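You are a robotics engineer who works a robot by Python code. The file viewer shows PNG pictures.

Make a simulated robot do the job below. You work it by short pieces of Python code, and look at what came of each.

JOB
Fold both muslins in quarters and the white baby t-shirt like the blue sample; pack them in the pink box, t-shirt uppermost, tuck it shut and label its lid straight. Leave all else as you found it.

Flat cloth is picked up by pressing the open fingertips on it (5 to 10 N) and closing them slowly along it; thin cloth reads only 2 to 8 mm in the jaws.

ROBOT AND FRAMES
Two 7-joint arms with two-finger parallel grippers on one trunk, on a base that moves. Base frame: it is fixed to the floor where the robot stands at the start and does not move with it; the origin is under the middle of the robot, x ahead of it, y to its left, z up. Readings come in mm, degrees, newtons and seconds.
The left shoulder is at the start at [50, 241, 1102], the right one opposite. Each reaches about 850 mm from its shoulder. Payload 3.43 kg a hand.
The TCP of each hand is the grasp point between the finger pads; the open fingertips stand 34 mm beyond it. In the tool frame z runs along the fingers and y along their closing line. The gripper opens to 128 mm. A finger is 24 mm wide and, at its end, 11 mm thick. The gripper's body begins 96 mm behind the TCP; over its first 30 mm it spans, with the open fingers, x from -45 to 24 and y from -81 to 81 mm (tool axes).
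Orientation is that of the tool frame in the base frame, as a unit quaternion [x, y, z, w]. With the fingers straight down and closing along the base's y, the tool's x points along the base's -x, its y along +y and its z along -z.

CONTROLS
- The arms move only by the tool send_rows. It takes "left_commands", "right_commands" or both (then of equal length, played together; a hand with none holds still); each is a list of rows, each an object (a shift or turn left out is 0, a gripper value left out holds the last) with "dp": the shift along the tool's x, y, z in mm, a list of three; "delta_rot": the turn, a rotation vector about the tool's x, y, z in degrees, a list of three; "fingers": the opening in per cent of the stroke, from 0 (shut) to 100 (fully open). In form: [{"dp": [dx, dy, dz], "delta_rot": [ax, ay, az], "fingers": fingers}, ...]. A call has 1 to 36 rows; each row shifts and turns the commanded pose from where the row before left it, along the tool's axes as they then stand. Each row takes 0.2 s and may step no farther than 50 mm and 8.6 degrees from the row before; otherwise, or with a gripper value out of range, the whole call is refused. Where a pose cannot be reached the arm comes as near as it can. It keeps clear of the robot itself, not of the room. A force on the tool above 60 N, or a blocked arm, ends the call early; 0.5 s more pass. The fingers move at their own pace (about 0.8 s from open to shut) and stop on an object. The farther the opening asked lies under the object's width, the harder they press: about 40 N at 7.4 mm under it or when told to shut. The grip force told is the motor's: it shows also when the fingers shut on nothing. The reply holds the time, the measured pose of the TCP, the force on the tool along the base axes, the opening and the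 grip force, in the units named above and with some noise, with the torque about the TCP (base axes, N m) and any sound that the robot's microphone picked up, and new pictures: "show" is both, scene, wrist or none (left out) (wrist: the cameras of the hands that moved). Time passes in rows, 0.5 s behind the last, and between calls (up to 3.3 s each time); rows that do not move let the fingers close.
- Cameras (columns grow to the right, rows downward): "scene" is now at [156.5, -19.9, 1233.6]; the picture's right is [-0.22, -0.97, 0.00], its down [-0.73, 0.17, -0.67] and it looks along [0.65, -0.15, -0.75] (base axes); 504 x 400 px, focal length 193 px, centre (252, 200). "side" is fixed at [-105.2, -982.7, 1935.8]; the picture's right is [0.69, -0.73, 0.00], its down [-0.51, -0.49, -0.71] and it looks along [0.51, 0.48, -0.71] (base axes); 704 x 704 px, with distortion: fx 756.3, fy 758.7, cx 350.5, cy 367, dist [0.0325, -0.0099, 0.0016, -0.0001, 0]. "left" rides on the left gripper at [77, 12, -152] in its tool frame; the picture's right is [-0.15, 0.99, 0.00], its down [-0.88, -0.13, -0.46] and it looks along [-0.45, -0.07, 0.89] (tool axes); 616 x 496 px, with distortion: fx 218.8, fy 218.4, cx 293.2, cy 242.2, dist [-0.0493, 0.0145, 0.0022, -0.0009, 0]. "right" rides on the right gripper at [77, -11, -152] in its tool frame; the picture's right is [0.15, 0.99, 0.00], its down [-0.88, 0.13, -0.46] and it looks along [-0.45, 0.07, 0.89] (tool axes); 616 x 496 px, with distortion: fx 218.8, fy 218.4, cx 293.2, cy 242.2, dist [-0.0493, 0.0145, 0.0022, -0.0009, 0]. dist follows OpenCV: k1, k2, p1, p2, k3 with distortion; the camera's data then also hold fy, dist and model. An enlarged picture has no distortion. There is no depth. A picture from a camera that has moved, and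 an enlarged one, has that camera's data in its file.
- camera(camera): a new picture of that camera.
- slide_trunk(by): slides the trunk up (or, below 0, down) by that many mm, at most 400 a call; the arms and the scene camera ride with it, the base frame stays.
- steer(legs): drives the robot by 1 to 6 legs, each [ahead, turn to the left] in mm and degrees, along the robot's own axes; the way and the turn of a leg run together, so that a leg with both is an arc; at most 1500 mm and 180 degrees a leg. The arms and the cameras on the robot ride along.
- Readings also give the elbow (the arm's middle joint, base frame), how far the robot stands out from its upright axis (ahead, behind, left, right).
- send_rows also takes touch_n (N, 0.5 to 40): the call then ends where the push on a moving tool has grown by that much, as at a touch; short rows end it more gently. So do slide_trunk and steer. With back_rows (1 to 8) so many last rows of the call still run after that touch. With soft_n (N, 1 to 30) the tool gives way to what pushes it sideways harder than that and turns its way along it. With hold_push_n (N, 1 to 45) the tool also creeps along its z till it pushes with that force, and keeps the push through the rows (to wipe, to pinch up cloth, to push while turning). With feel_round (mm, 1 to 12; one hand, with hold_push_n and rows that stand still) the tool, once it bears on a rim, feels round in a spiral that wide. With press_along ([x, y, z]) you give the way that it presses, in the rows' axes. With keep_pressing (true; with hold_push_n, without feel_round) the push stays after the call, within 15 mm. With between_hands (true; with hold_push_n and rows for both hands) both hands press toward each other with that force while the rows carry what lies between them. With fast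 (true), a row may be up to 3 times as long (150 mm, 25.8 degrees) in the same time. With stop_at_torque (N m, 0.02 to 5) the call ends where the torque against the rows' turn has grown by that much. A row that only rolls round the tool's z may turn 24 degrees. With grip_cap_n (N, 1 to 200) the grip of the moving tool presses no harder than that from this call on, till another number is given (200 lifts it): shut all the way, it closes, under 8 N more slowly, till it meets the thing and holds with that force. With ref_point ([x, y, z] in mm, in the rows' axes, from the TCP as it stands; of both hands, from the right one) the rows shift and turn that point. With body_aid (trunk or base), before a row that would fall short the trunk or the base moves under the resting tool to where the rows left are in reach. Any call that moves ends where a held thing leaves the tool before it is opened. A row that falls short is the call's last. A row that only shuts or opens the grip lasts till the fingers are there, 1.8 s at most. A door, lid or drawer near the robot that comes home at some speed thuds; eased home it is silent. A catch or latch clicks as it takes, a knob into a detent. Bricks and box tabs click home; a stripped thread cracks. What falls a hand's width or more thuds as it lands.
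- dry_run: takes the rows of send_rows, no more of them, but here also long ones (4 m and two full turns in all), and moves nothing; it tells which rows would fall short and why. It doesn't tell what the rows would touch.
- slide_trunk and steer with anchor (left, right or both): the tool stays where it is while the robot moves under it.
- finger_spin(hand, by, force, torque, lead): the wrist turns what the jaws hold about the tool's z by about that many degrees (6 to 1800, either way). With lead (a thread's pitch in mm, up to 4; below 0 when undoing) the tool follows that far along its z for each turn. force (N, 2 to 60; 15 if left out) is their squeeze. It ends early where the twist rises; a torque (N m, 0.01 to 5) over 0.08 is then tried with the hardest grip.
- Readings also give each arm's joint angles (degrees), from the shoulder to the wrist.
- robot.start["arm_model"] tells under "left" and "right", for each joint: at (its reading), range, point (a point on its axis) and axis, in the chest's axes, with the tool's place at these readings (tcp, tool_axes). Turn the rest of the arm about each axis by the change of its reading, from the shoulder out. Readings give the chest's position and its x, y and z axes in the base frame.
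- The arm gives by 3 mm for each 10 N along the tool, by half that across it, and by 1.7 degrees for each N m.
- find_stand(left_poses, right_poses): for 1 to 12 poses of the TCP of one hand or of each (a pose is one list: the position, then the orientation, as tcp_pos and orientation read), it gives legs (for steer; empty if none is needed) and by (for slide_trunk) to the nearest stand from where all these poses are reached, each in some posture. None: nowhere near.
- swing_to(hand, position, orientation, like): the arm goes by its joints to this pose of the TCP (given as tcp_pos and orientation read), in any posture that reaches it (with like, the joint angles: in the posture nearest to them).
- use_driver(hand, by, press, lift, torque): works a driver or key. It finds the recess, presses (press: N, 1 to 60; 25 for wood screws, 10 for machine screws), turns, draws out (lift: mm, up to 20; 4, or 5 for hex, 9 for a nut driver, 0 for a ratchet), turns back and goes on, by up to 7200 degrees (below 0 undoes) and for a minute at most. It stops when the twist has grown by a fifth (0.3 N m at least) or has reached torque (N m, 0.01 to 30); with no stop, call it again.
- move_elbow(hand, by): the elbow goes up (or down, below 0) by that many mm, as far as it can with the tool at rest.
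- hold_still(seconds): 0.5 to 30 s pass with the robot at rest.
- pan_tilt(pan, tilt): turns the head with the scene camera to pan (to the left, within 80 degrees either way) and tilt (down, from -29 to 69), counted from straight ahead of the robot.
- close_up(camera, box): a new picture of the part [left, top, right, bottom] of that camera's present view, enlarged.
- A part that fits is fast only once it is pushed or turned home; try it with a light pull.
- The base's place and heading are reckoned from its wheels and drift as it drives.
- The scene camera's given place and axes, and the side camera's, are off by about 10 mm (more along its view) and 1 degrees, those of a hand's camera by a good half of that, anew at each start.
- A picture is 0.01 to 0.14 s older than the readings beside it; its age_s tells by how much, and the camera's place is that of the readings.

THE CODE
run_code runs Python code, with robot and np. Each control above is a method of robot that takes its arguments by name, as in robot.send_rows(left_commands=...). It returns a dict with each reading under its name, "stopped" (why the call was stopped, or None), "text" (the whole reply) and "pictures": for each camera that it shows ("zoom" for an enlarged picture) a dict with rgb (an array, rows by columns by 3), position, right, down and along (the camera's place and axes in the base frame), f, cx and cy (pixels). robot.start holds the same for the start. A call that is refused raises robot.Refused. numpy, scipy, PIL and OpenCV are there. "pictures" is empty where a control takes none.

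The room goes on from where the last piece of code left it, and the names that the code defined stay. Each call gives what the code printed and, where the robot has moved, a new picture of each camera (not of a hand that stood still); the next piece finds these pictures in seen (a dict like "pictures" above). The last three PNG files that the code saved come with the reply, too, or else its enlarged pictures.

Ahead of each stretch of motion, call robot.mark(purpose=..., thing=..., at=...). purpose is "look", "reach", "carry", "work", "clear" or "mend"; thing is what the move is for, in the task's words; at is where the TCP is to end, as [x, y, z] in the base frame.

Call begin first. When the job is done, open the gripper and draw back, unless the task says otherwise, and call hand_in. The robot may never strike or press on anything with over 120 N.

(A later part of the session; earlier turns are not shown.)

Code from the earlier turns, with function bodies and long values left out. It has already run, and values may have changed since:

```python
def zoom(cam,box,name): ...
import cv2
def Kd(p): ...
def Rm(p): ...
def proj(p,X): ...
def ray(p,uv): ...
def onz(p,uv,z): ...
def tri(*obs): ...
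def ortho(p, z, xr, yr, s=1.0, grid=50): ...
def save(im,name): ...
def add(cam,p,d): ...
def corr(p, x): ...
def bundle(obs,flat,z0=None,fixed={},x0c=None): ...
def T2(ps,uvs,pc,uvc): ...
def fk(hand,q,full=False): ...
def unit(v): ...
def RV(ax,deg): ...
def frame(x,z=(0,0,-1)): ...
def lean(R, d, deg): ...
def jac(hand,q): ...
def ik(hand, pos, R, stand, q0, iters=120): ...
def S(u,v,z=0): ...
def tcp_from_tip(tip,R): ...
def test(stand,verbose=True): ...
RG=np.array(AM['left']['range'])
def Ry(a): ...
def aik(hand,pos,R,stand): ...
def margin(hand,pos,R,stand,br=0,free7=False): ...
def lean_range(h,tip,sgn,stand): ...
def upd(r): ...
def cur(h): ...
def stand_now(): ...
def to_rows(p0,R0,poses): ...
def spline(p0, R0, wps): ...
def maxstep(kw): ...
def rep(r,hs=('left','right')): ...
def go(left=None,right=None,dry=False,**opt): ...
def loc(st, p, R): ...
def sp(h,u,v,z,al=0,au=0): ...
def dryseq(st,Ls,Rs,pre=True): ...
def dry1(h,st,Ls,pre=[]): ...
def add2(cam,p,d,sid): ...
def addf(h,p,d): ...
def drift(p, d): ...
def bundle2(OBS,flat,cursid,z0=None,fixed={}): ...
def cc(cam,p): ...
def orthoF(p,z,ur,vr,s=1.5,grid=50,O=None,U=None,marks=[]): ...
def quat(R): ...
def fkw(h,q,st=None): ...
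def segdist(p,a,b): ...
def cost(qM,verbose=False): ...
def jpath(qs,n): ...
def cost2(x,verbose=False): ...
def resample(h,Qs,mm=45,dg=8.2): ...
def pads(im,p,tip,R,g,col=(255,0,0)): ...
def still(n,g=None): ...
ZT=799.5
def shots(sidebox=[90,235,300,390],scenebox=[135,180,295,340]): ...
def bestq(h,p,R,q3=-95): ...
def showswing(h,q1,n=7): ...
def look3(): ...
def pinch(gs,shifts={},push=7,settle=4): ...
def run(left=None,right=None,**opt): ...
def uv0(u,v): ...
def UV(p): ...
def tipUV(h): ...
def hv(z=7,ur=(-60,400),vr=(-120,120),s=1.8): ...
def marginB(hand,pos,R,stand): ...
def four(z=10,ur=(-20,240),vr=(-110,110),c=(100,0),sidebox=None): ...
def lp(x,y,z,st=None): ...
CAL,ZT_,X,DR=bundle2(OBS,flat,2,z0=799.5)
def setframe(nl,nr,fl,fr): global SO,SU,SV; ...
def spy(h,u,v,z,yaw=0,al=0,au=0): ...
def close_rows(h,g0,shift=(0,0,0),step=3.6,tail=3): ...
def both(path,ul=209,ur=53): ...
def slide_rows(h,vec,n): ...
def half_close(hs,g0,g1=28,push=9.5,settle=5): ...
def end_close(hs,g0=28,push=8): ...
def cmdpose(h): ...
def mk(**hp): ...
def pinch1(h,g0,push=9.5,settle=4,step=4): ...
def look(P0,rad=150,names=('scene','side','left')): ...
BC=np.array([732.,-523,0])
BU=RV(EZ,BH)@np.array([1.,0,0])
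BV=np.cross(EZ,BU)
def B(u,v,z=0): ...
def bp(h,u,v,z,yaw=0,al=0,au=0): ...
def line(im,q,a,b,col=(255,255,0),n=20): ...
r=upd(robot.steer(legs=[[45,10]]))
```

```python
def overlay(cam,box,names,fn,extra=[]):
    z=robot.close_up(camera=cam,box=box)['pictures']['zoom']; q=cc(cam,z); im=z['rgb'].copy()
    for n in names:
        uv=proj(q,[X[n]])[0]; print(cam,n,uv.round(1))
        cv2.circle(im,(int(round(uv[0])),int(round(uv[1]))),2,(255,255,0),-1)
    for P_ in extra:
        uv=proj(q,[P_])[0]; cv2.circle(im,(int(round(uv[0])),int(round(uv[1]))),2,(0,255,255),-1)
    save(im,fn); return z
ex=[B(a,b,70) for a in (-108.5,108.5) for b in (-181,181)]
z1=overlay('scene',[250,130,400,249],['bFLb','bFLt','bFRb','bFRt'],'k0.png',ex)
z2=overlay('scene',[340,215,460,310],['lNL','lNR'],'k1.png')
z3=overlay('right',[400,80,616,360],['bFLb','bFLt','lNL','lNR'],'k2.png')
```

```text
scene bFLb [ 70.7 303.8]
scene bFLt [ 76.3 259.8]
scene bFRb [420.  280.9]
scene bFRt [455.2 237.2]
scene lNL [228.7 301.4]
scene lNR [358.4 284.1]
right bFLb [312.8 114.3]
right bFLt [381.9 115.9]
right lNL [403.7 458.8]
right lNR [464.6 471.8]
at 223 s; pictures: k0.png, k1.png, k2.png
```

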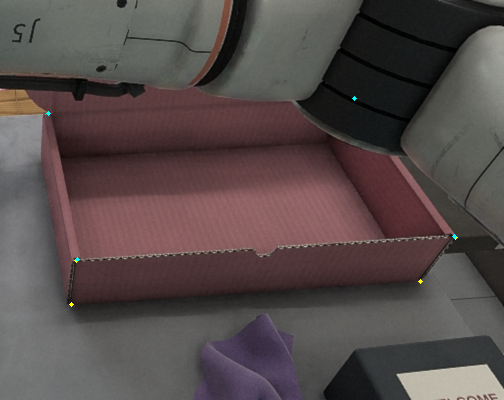

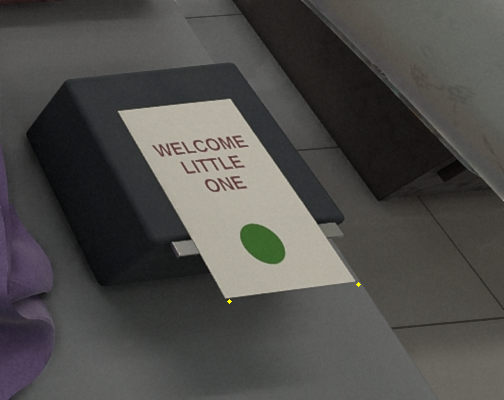

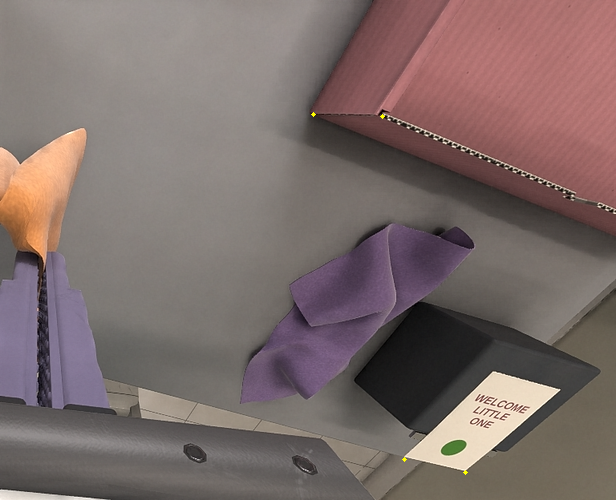

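```python
robot.mark(purpose='carry',thing='orange muslin',at=bp('right',0,100,52,-90,-10,-4)[0].tolist())
r=run(right=[(9,*bp('right',-20,255,170,-90,0,-4),0),(5,*bp('right',0,190,135,-90,-2,-4),0),(5,*bp('right',0,140,92,-90,-6,-4),0),(4,*bp('right',0,100,52,-90,-10,-4),0)])
Pc=look(B(0,110,50),150,('scene','side','right'))
```

```text
t 227.9 stopped: None
  right tcp [ 737.9 -428.8  884.7] tip [ 740.9 -423.1  851.3] F [1.5 0.2 1. ] gap 2.5 grip 40.3 q [ 75.  40. -78.  67. -96.  79.  34.] elb [ 447. -600. 1131.]
  | right joints allow a turn about the tool's z of: [140.0, -200.0]
at 228 s; pictures: scene, right, side, k0.png, k1.png, k2.png
```

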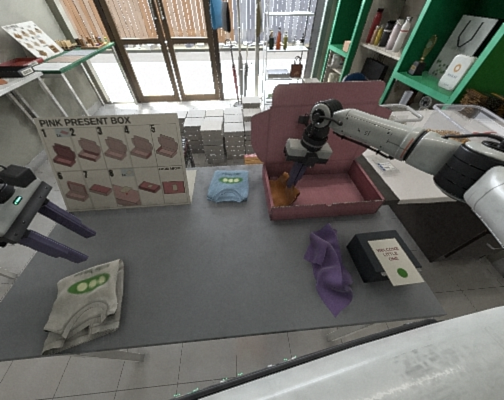

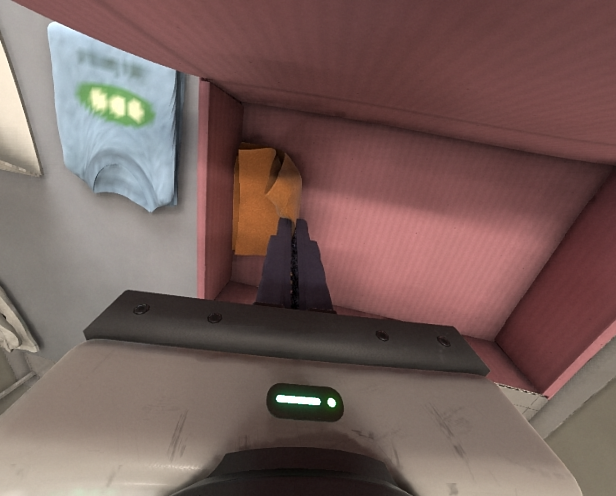

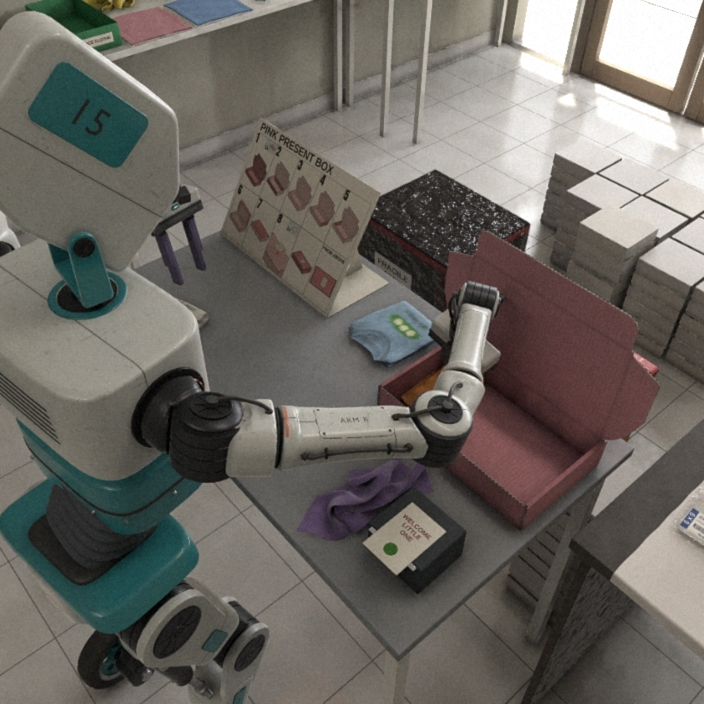

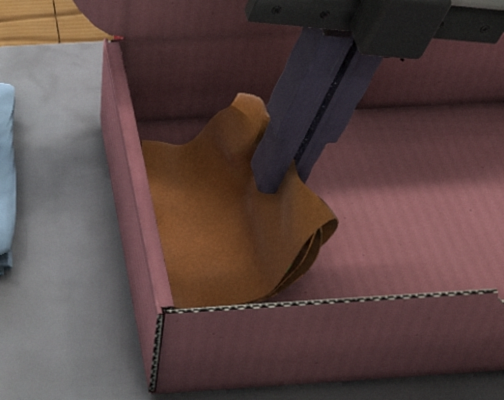

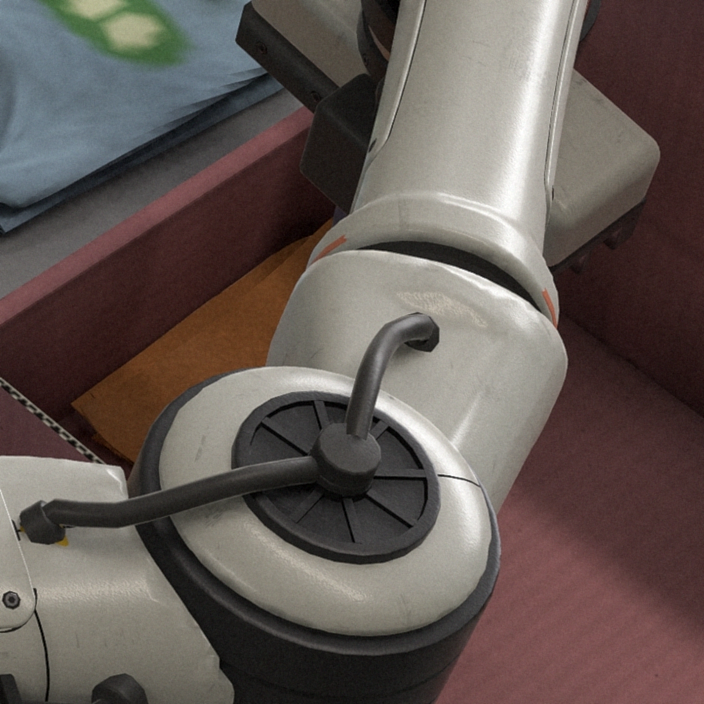

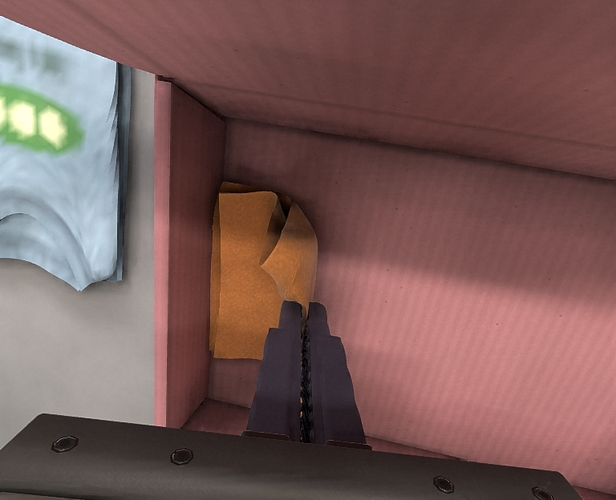

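```python
robot.mark(purpose='carry',thing='orange muslin',at=bp('right',-3,-22,19,-90,-34,-6)[0].tolist())
r=run(right=[(5,*bp('right',-1,50,30,-90,-22,-5),0),(7,*bp('right',-3,-22,19,-90,-34,-6),0)])
Pc=look(B(0,0,20),130,('scene','side','right'))
```

```text
t 230.8 stopped: None
  right tcp [ 722.5 -563.3  847. ] tip [ 727.  -544.6  819. ] F [0.2 0.5 0.4] gap 2.5 grip 39.3 q [ 62.  50. -63.  43. -70.  78. -10.] elb [ 400. -643. 1099.]
  | right joints allow a turn about the tool's z of: [180.0, -160.0]
at 231 s; pictures: scene, right, side, k0.png, k1.png, k2.png
```

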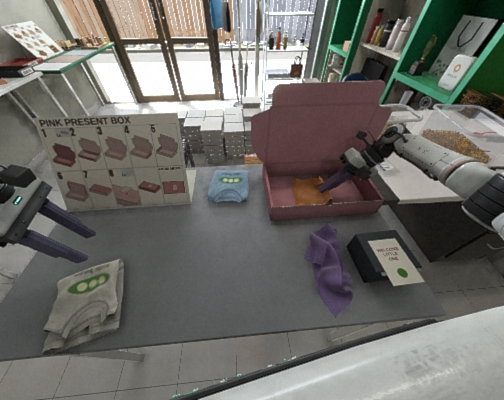

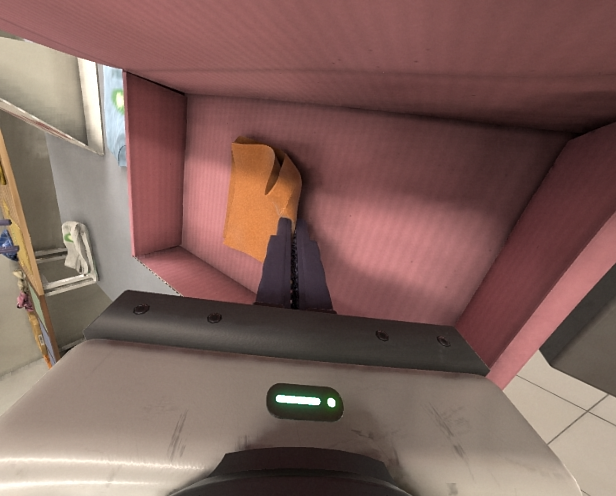

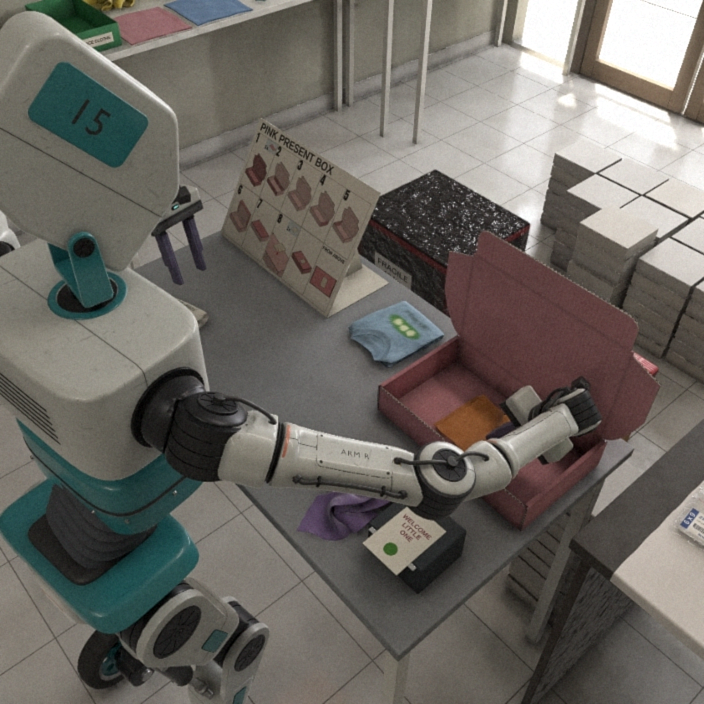

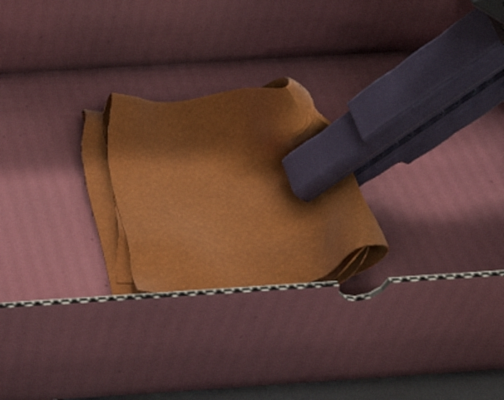

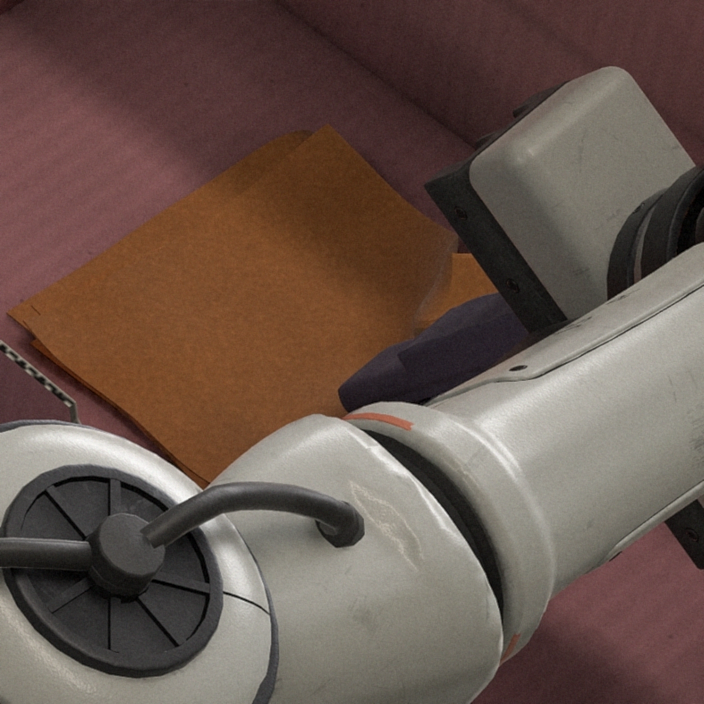

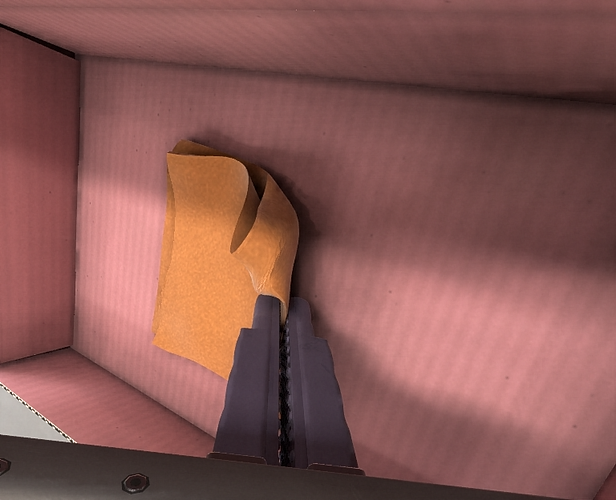

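```python
def fourB(z=10,ur=(-125,125),vr=(-195,195),ks=('right','left','scene','side'),px=620):
    P={}
    for k in ks:
        p=robot.camera(camera=k)['pictures'][k]; q=cc(k,p)
        uv=proj(q,[B(u,v,z) for u in ur for v in vr]); H,W=p['rgb'].shape[:2]
        box=[max(0,uv[:,0].min()),max(0,uv[:,1].min()),min(W,uv[:,0].max()),min(H,uv[:,1].max())]
        if box[2]-box[0]<20 or box[3]-box[1]<20 or uv.min()<-5000: P[k]=p; continue
        P[k]=robot.close_up(camera=k,box=[int(x) for x in box])['pictures']['zoom']
    s_=min(px/(ur[1]-ur[0]),px/(vr[1]-vr[0]))
    o=[orthoF(cc(k,P[k]),ZT+z,ur,vr,s_,grid=20,O=BC,U=BU) for k in ks]
    if len(o)%2: o.append(o[0]*0)
    save(P['side']['rgb'],'k1.png'); save(P['scene']['rgb'],'k2.png')
    save(np.vstack([np.hstack(o[i:i+2]) for i in range(0,len(o),2)]),'o1.png')
    return P
P=fourB(7,(-110,110),(-120,140),('right','scene','side'),520)
```

```text
at 231 s; pictures: k1.png, k2.png, o1.png
```

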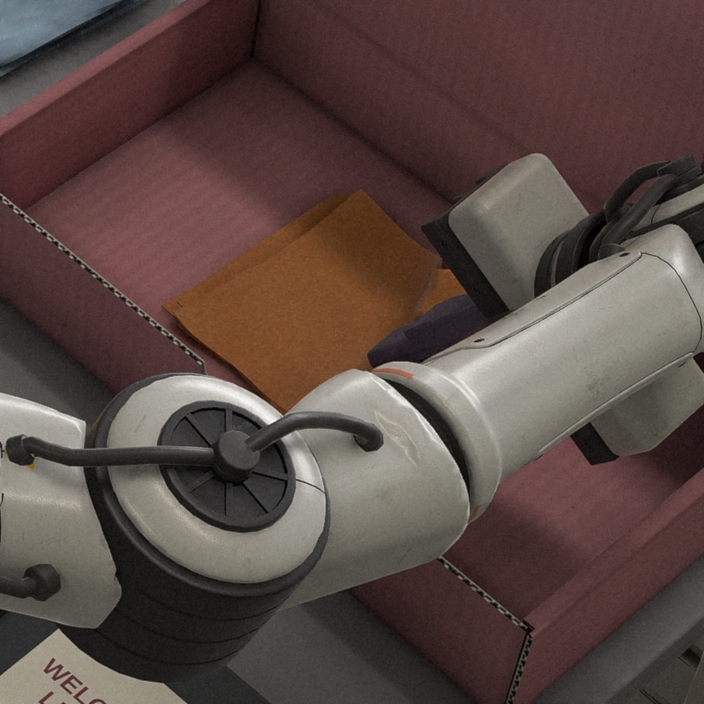

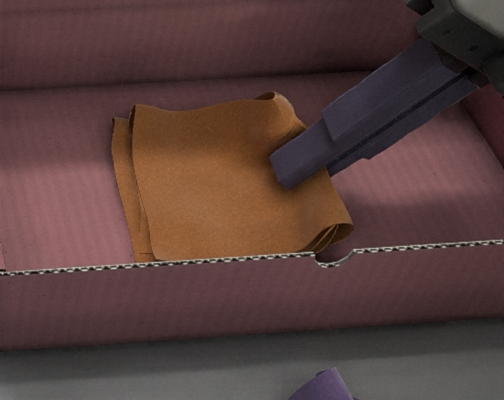

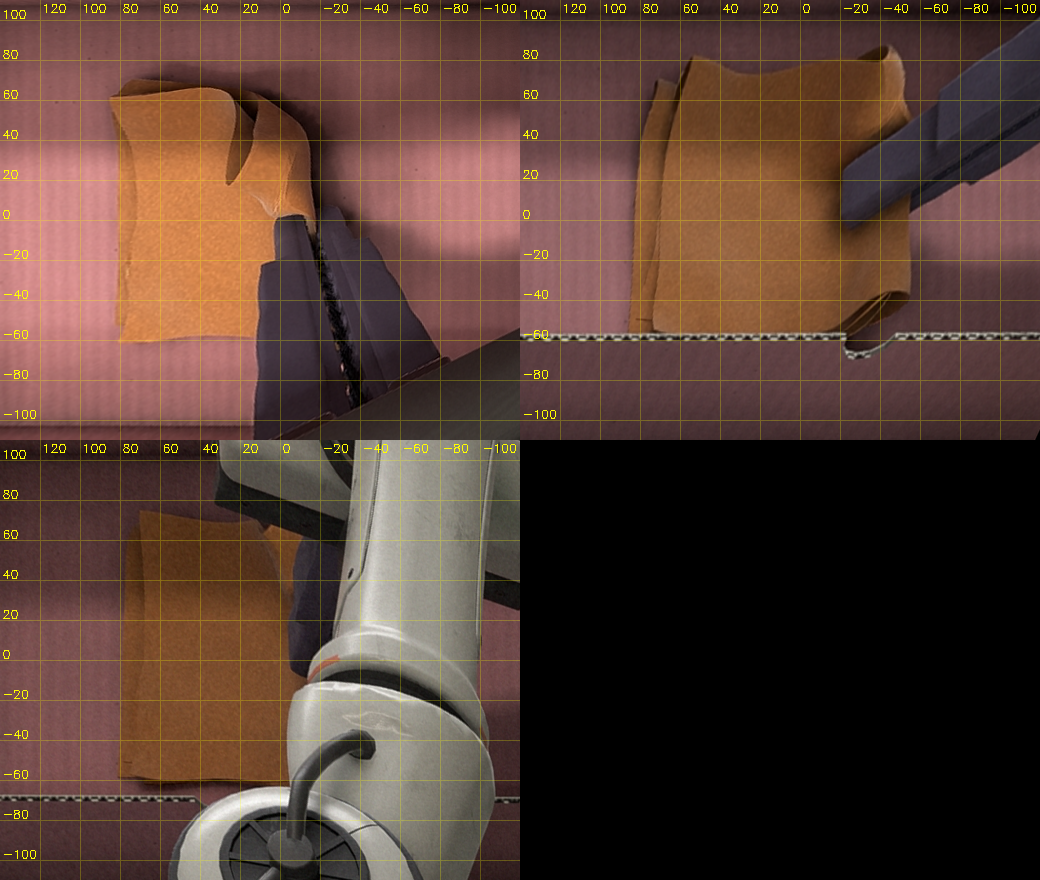

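```python
robot.mark(purpose='clear',thing='orange muslin',at=bp('right',-10,-85,90,-90,-25,-6)[0].tolist())
r=run(right=[(2,*bp('right',-5,-34,19,-90,-34,-6),0),(3,*bp('right',-5,-40,22,-90,-34,-6),30),(4,*bp('right',-5,-72,42,-90,-34,-6),36),(4,*bp('right',-10,-85,90,-90,-25,-6),52)])
P=fourB(7,(-110,110),(-120,140),('right','scene','side'),520)
```

```text
t 234.3 stopped: None
  right tcp [ 710.7 -621.3  920.5] tip [ 715.3 -607.3  889.9] F [ 0.6  0.6 -0.7] gap 52.4 grip 0.1 q [ 71.  58. -66.  52. -78.  84.  -3.] elb [ 381. -673. 1140.]
  | right joints allow a turn about the tool's z of: [170.0, -170.0]
at 234 s; pictures: scene, right, side, k1.png, k2.png, o1.png
```

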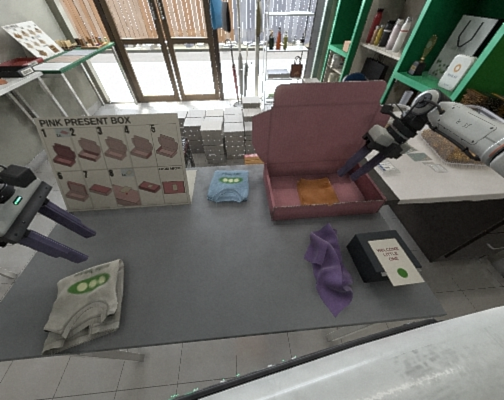

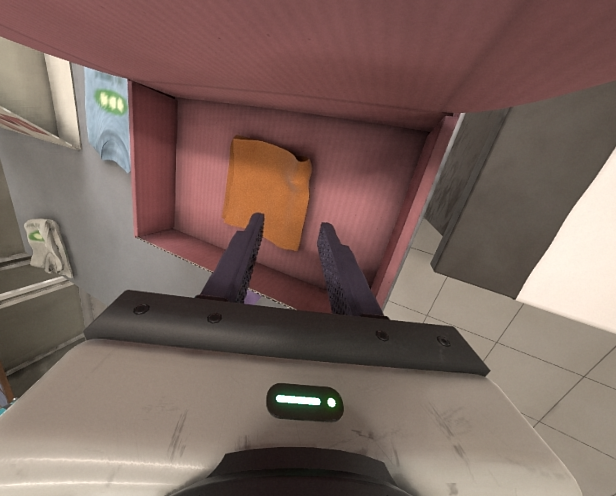

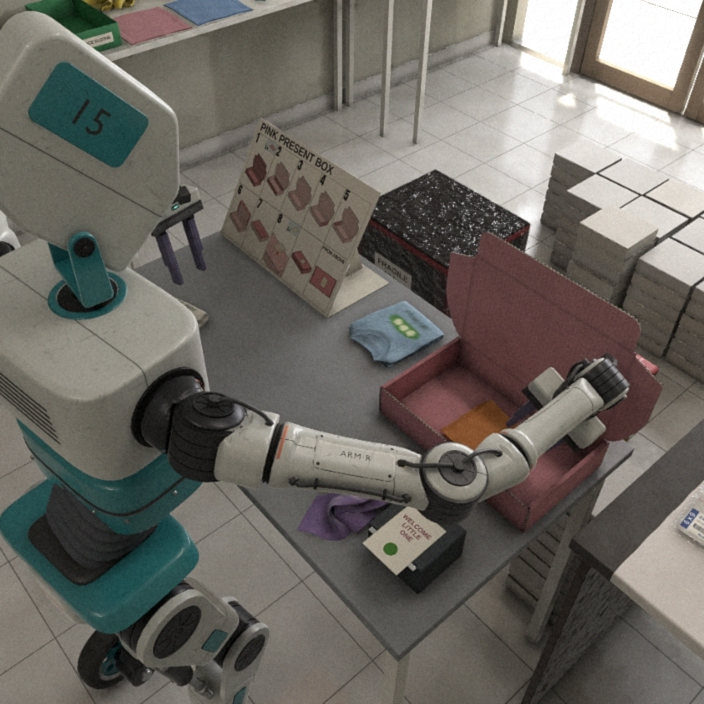

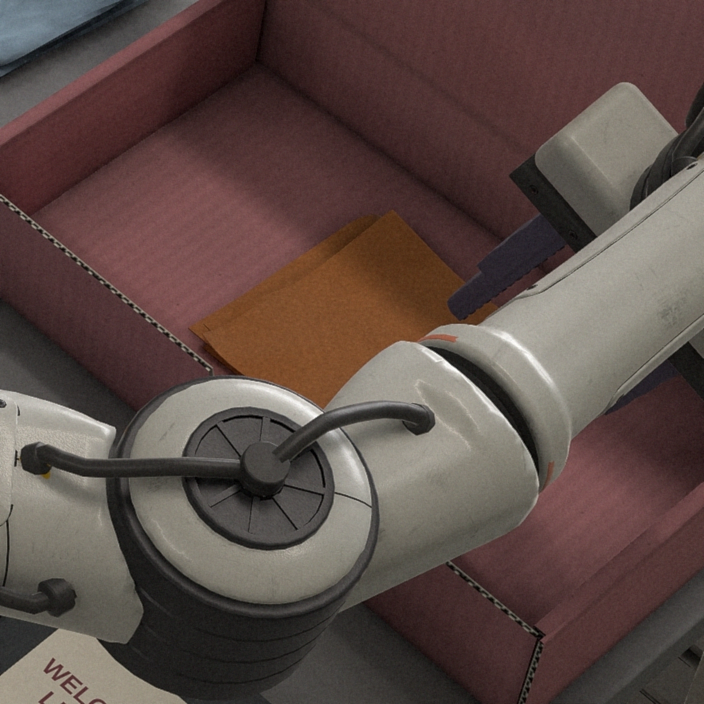

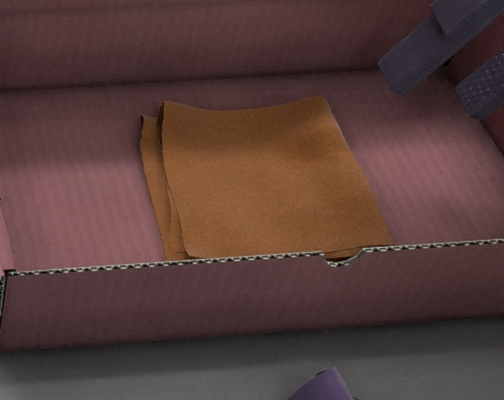

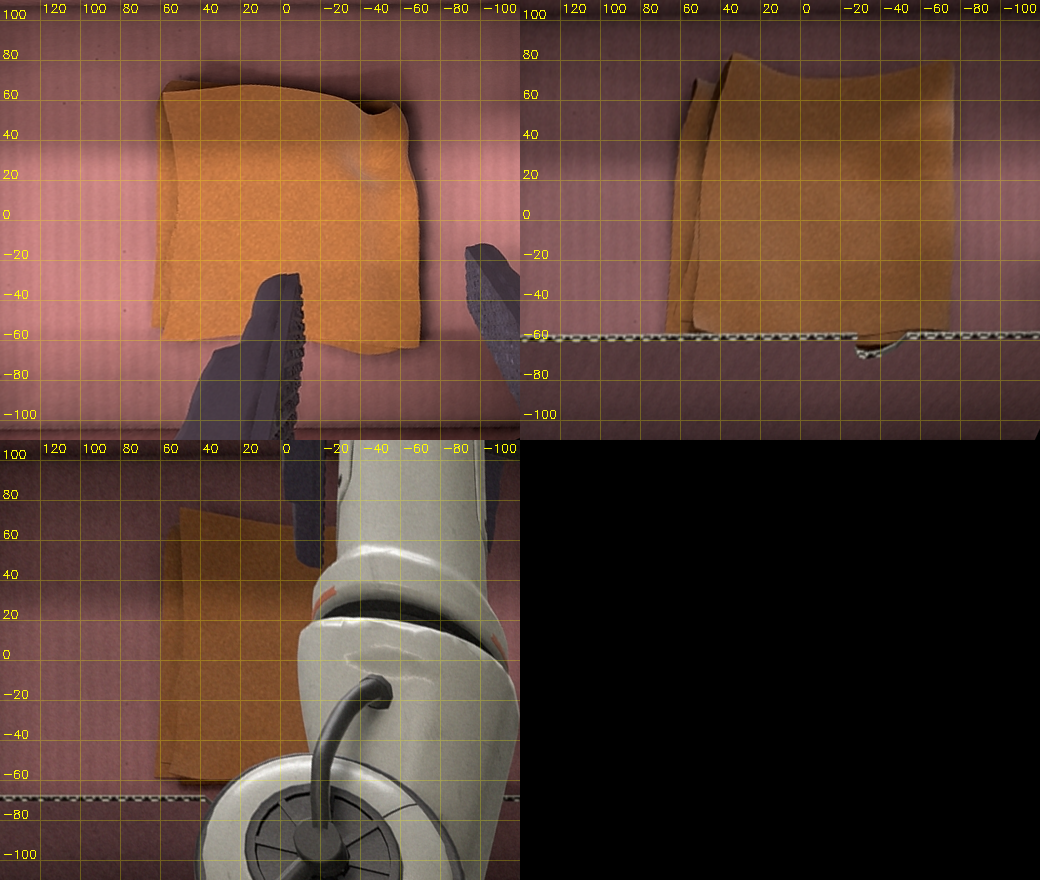

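```python
z=zoom('scene',[275,215,395,320],'k0.png')
save(orthoF(cc('scene',z),ZT+8,(-30,280),(-370,-130),2.6,grid=20),'k1.png')
z1=overlay('scene',[250,130,400,249],['bFLb','bFLt','bFRb','bFRt'],'k2.png',ex)
```

```text
scene bFLb [ 70.8 303.7]
scene bFLt [ 76.4 259.7]
scene bFRb [420.1 280.8]
scene bFRt [455.3 237.1]
at 234 s; pictures: k0.png, k1.png, k2.png
```

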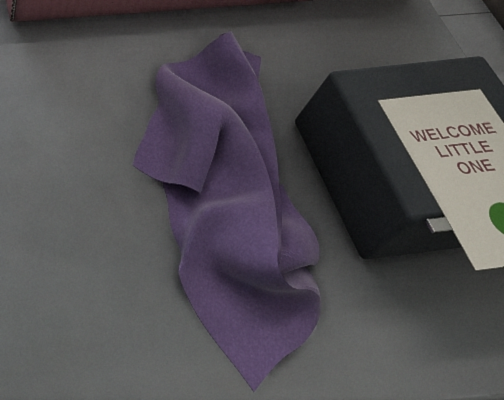

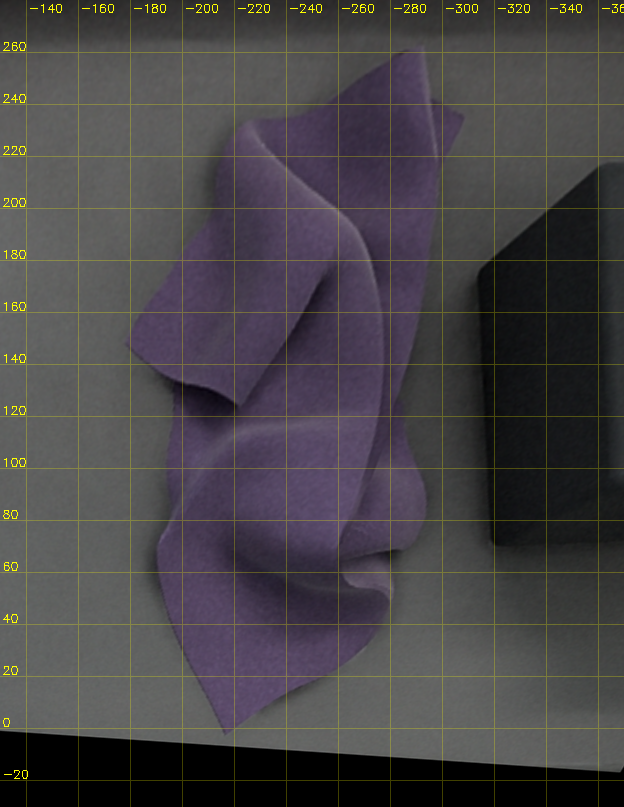

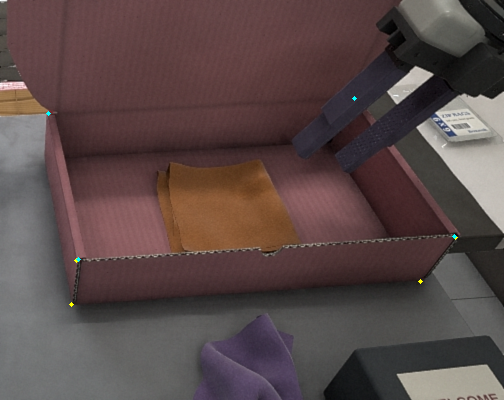

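```python
BC=BC-4.5*BV
print(RG)
for name,st in [('now',stand_now()),('prev',(83,-192,-6.3,1192)),('back',(60,-190,-6.3,1192)),('back2',(40,-188,-6.3,1192)),('b0',(66,-199,3.7,1192))]:
    o=[]
    for a in [(35,-230,3,-19),(35,-230,130,-19),(60,-130,300,0),(0,-100,400,0),(-40,-60,330,0),(-20,-60,200,0),(300,-60,20,0),(130,-90,3,0),(-50,-90,130,0)]:
        p,R=spy('right',*a); r=aik('right',p,R,st)
        o.append((round(marginB('right',p,R,st)), None if r is None else round(r[0][0,0,3])))
    print(name,o)
```

```text
[[ -66.  170.]
 [ -23.  147.]
 [-147.  147.]
 [   2.  144.]
 [-164.  164.]
 [-115.  115.]
 [-172.  172.]]
now [(-2, 146), (-9, 153), (15, 129), (18, 118), (15, 129), (3, 141), (41, 79), (24, 120), (-8, 152)]
prev [(13, 131), (8, 136), (30, 114), (20, 107), (26, 118), (16, 128), (25, 47), (40, 102), (5, 139)]
back [(18, 126), (13, 131), (31, 110), (20, 103), (29, 115), (19, 125), (18, 32), (40, 96), (8, 136)]
back2 [(22, 122), (17, 127), (31, 106), (21, 100), (30, 112), (23, 121), (-99, None), (41, 91), (12, 132)]
b0 [(9, 135), (3, 141), (25, 119), (18, 111), (22, 122), (12, 132), (39, 58), (37, 107), (1, 143)]
at 234 s; pictures: none, as the robot has not moved
```

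```python
stB=(60.7,-193.3,-6.3,stand_now()[3])
pH,RH=spy('right',62,-228,135,-19)
pL,RL=loc(stB,pH,RH); print(pL)
robot.mark(purpose='reach',thing='purple muslin',at=pH.tolist())
pm,Rm_=bp('right',-90,-30,150,-72,-14,-4)
r=run(right=[(5,pm,Rm_,52),(9,pL,RL,52)])
if r is not None:
    r=upd(robot.steer(legs=[[-65,-10]])); rep(r); print(stand_now(),tipUV('right'))
    P=four(8,(-30,280),(-370,-130))
```

```text
[ 500.6 -370.3  968.5]
t 237.5 stopped: None
  right tcp [ 500.7 -369.7  968.7] tip [ 500.8 -369.8  934.7] F [-0.3 -0.2  1.4] gap 52.4 grip 0.1 q [ 77.  52. -73. 126. -92. 100.   1.] elb [ 410. -650. 1153.]
  | right joints allow a turn about the tool's z of: [170.0, -170.0]
t 238.9 stopped: None
  left tcp [539.6  59.4 961.9] tip [538.8  52.5 928.6] F [ 0.3 -0.2 -0.7] gap 52.2 grip 0.0 q [ 94.  66. -95. 103. -79.  82. -54.] elb [ 313.  299. 1200.]
  right tcp [ 398.5 -432.2  969.1] tip [ 398.4 -432.3  935.1] F [ 0.9 -0.3  1. ] gap 52.4 grip 0.1 q [ 77.  52. -73. 126. -92. 100.   1.] elb [ 259. -692. 1152.]
(62.9, -191.2, -6.6, 1191.7) [  61.2 -229.1  135.6]
at 239 s; pictures: scene, right, left, side, k1.png, k2.png, o1.png
```

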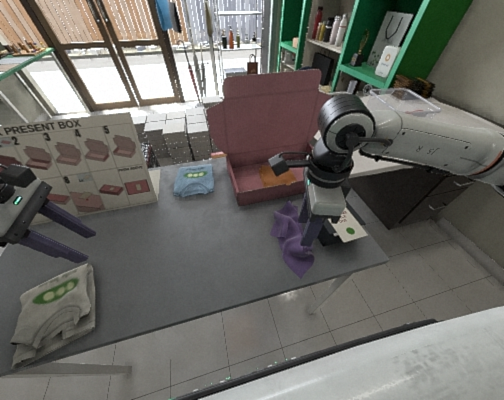

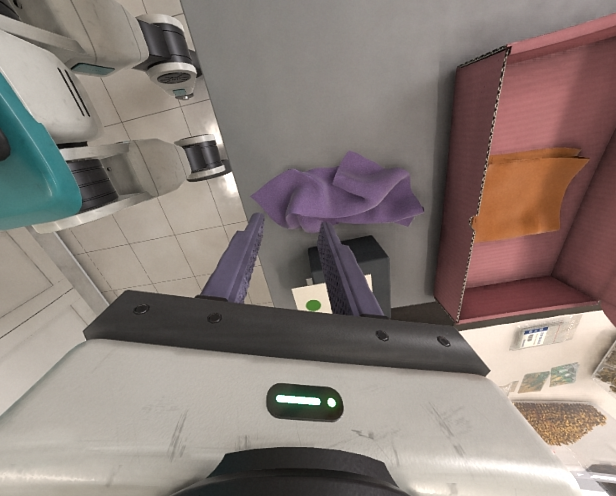

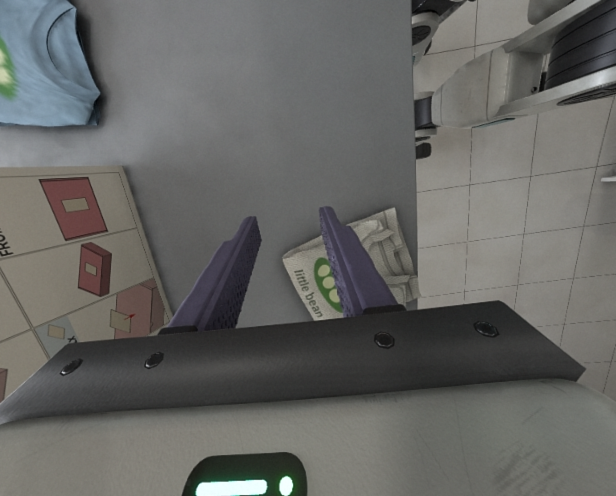

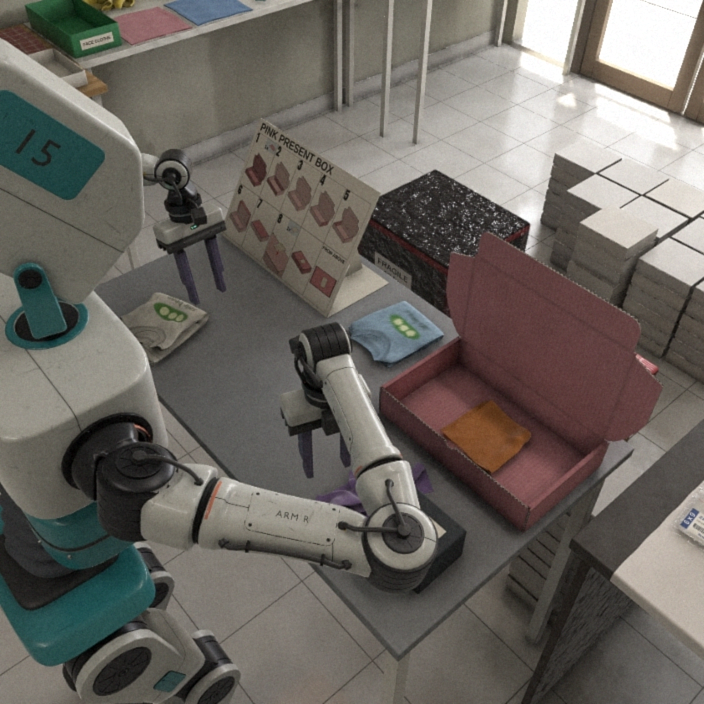

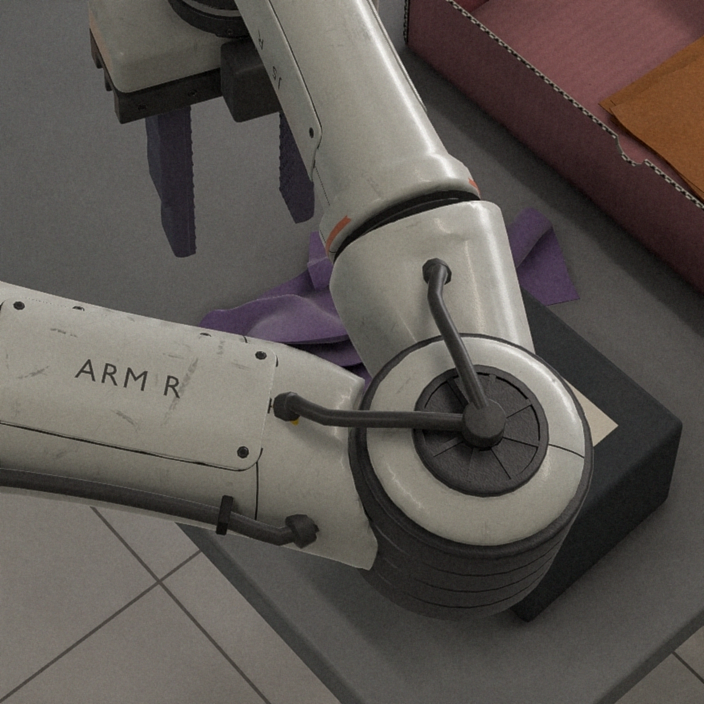

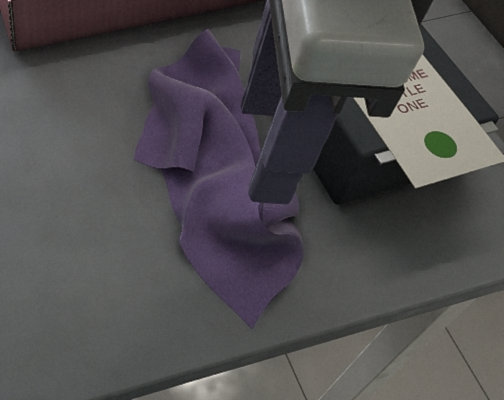

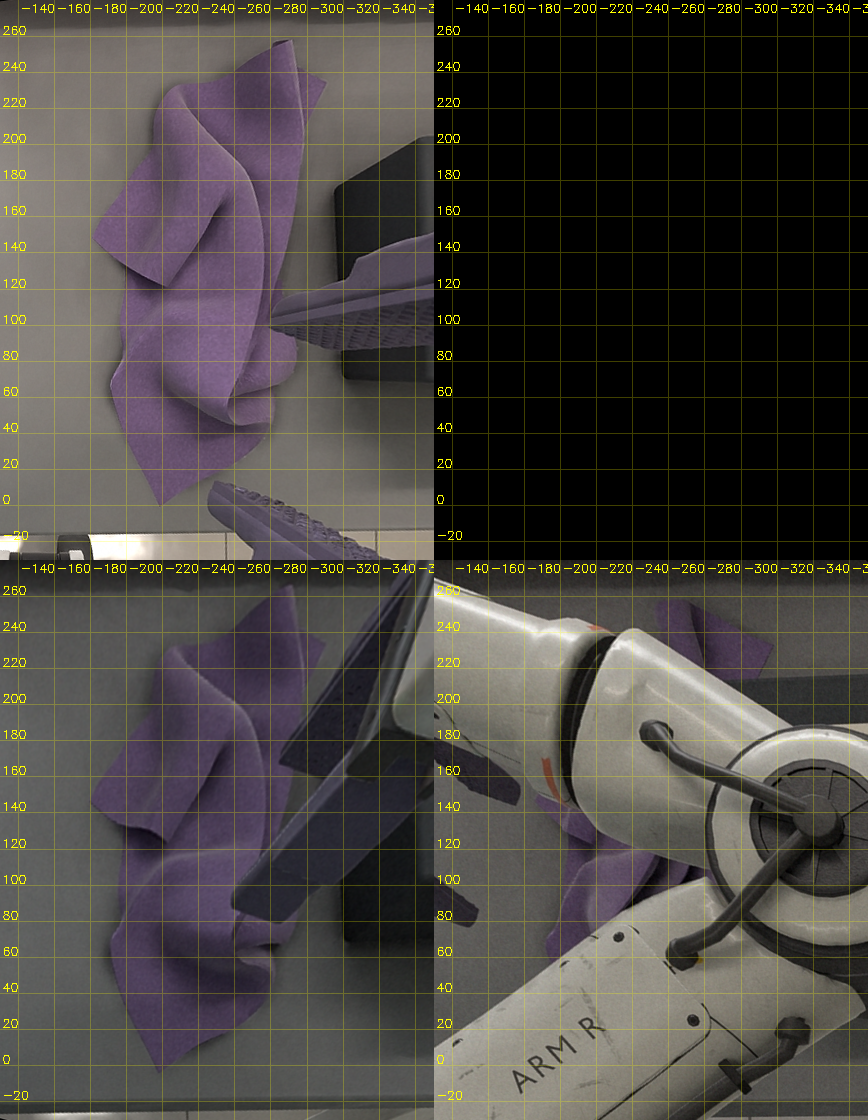

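```python
zr=zoom('right',[240,135,400,264],'k0.png')
zs=zoom('scene',[262,215,332,285],'k1.png')
save(orthoF(cc('right',zr),ZT+2,(-30,200),(-320,-160),4,grid=20),'k2.png')
```

```text
at 239 s; pictures: k0.png, k1.png, k2.png
```

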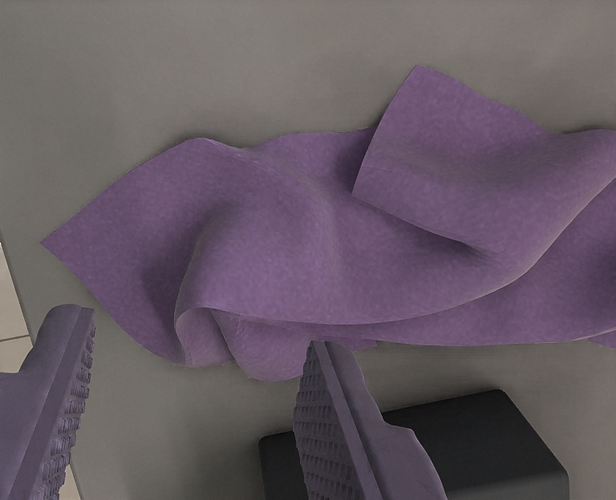

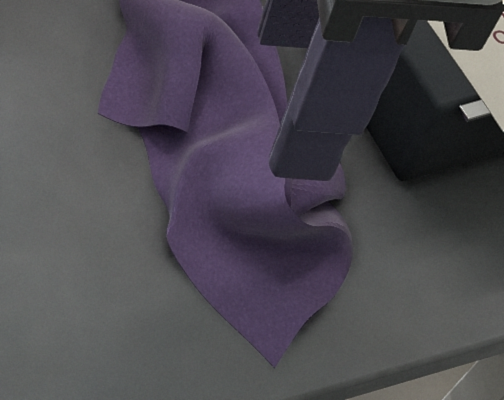

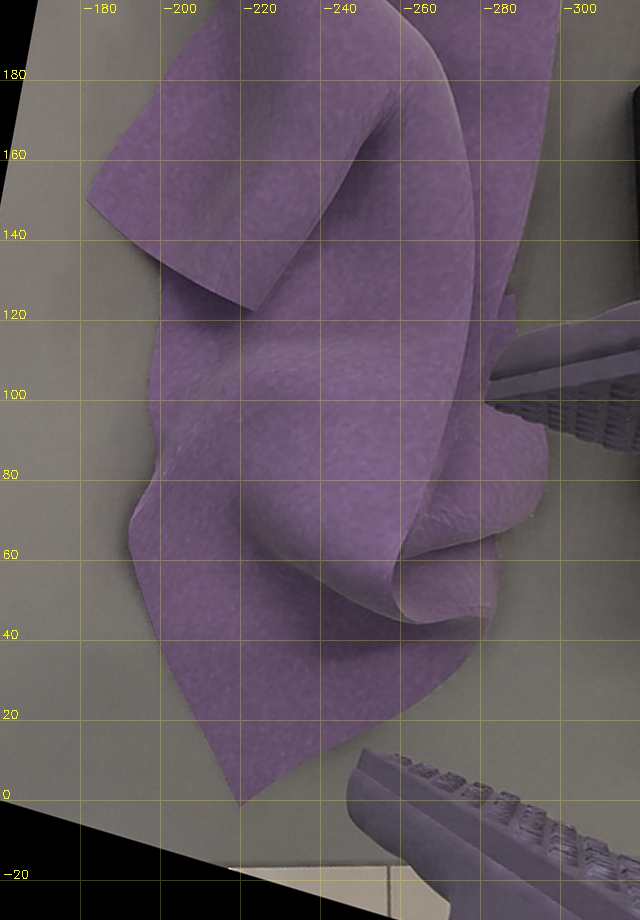

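```python
robot.mark(purpose='reach',thing='purple muslin',at=spy('right',38,-218,2,2)[0].tolist())
r=run(right=[(6,*spy('right',39,-218,40,0),52),(4,*spy('right',38,-218,5,2),52)])
robot.mark(purpose='work',thing='purple muslin',at=spy('right',38,-218,2,2)[0].tolist())
r=pinch1('right',52,push=9.5,settle=4)
Pc=look(S(60,-225,15),110,('scene','side','right'))
```

```text
t 241.3 stopped: None
  right tcp [ 376.2 -418.8  838.5] tip [ 376.2 -418.8  804.5] F [-0.4  0.1  2. ] gap 52.4 grip 0.1 q [  63.   52.  -84.  126. -113.   87.  -19.] elb [ 244. -687. 1098.]
  | right joints allow a turn about the tool's z of: [210.0, -160.0]
t 250.2 stopped: None
  right tcp [ 377.5 -418.5  837.1] tip [ 377.6 -418.6  803.1] F [ 0.2 -2.2 10.7] gap 6.7 grip 9.6 q [  63.   51.  -84.  125. -113.   87.  -19.] elb [ 244. -686. 1097.]
  | right joints allow a turn about the tool's z of: [210.0, -160.0]
at 250 s; pictures: scene, right, side, k0.png, k1.png, k2.png
```

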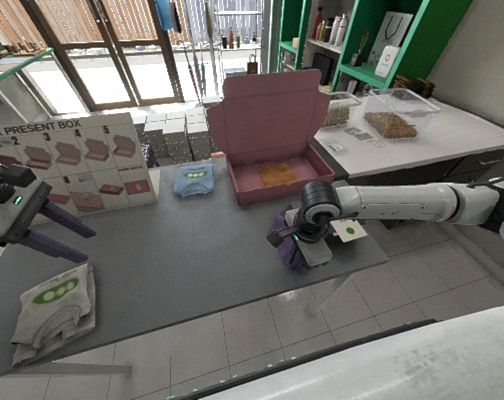

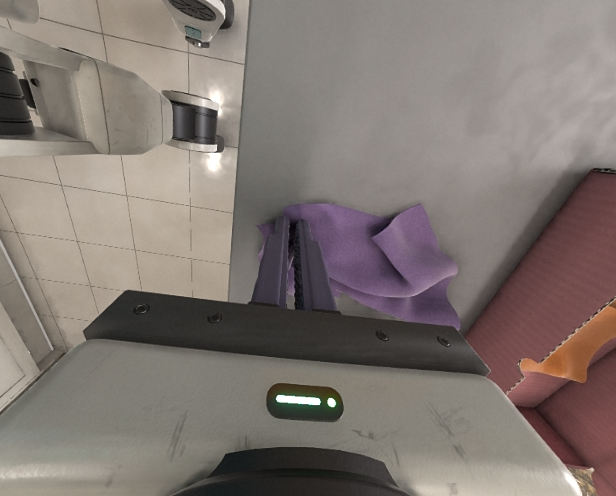

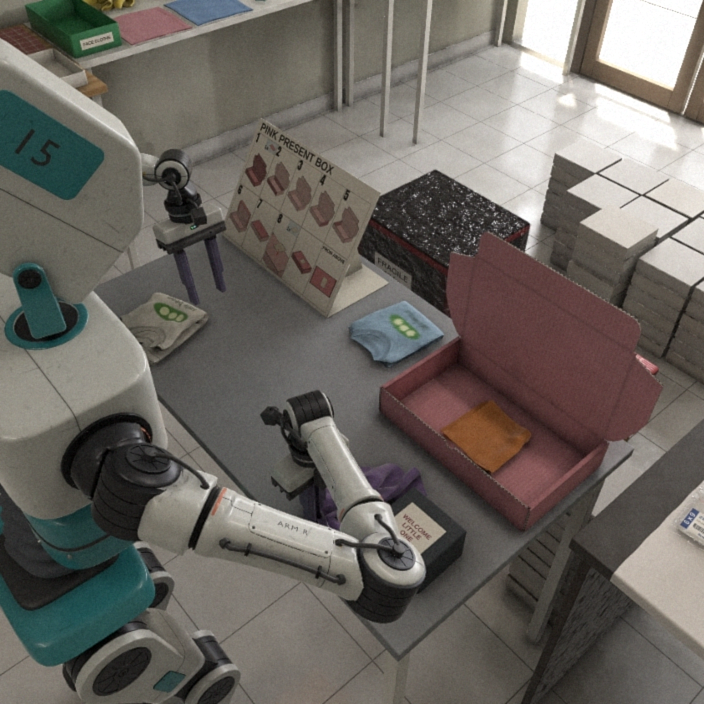

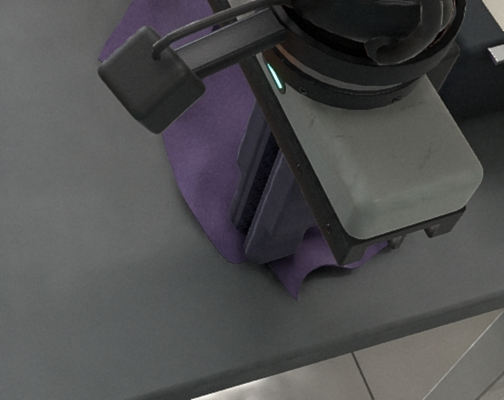

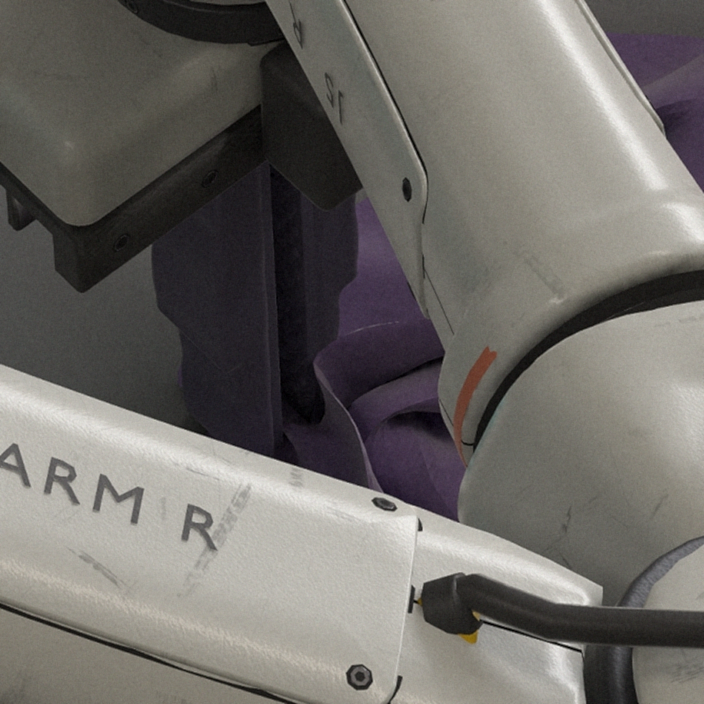

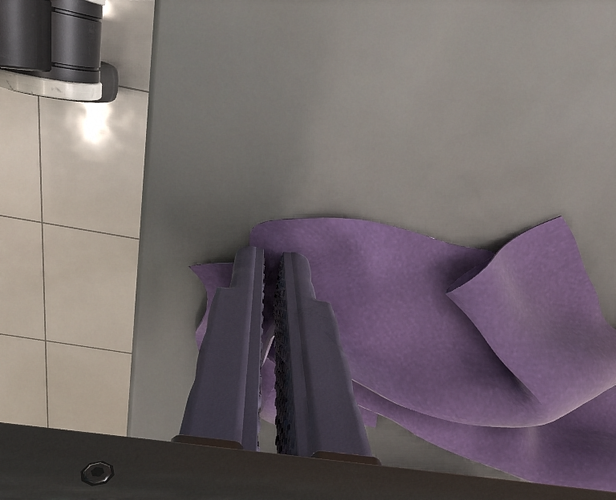

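```python
zr=zoom('right',[245,190,345,270],'k0.png')
zs=zoom('scene',[272,240,322,285],'k1.png')
zd=zoom('side',[285,470,375,545],'k2.png')
```

```text
at 250 s; pictures: k0.png, k1.png, k2.png
```

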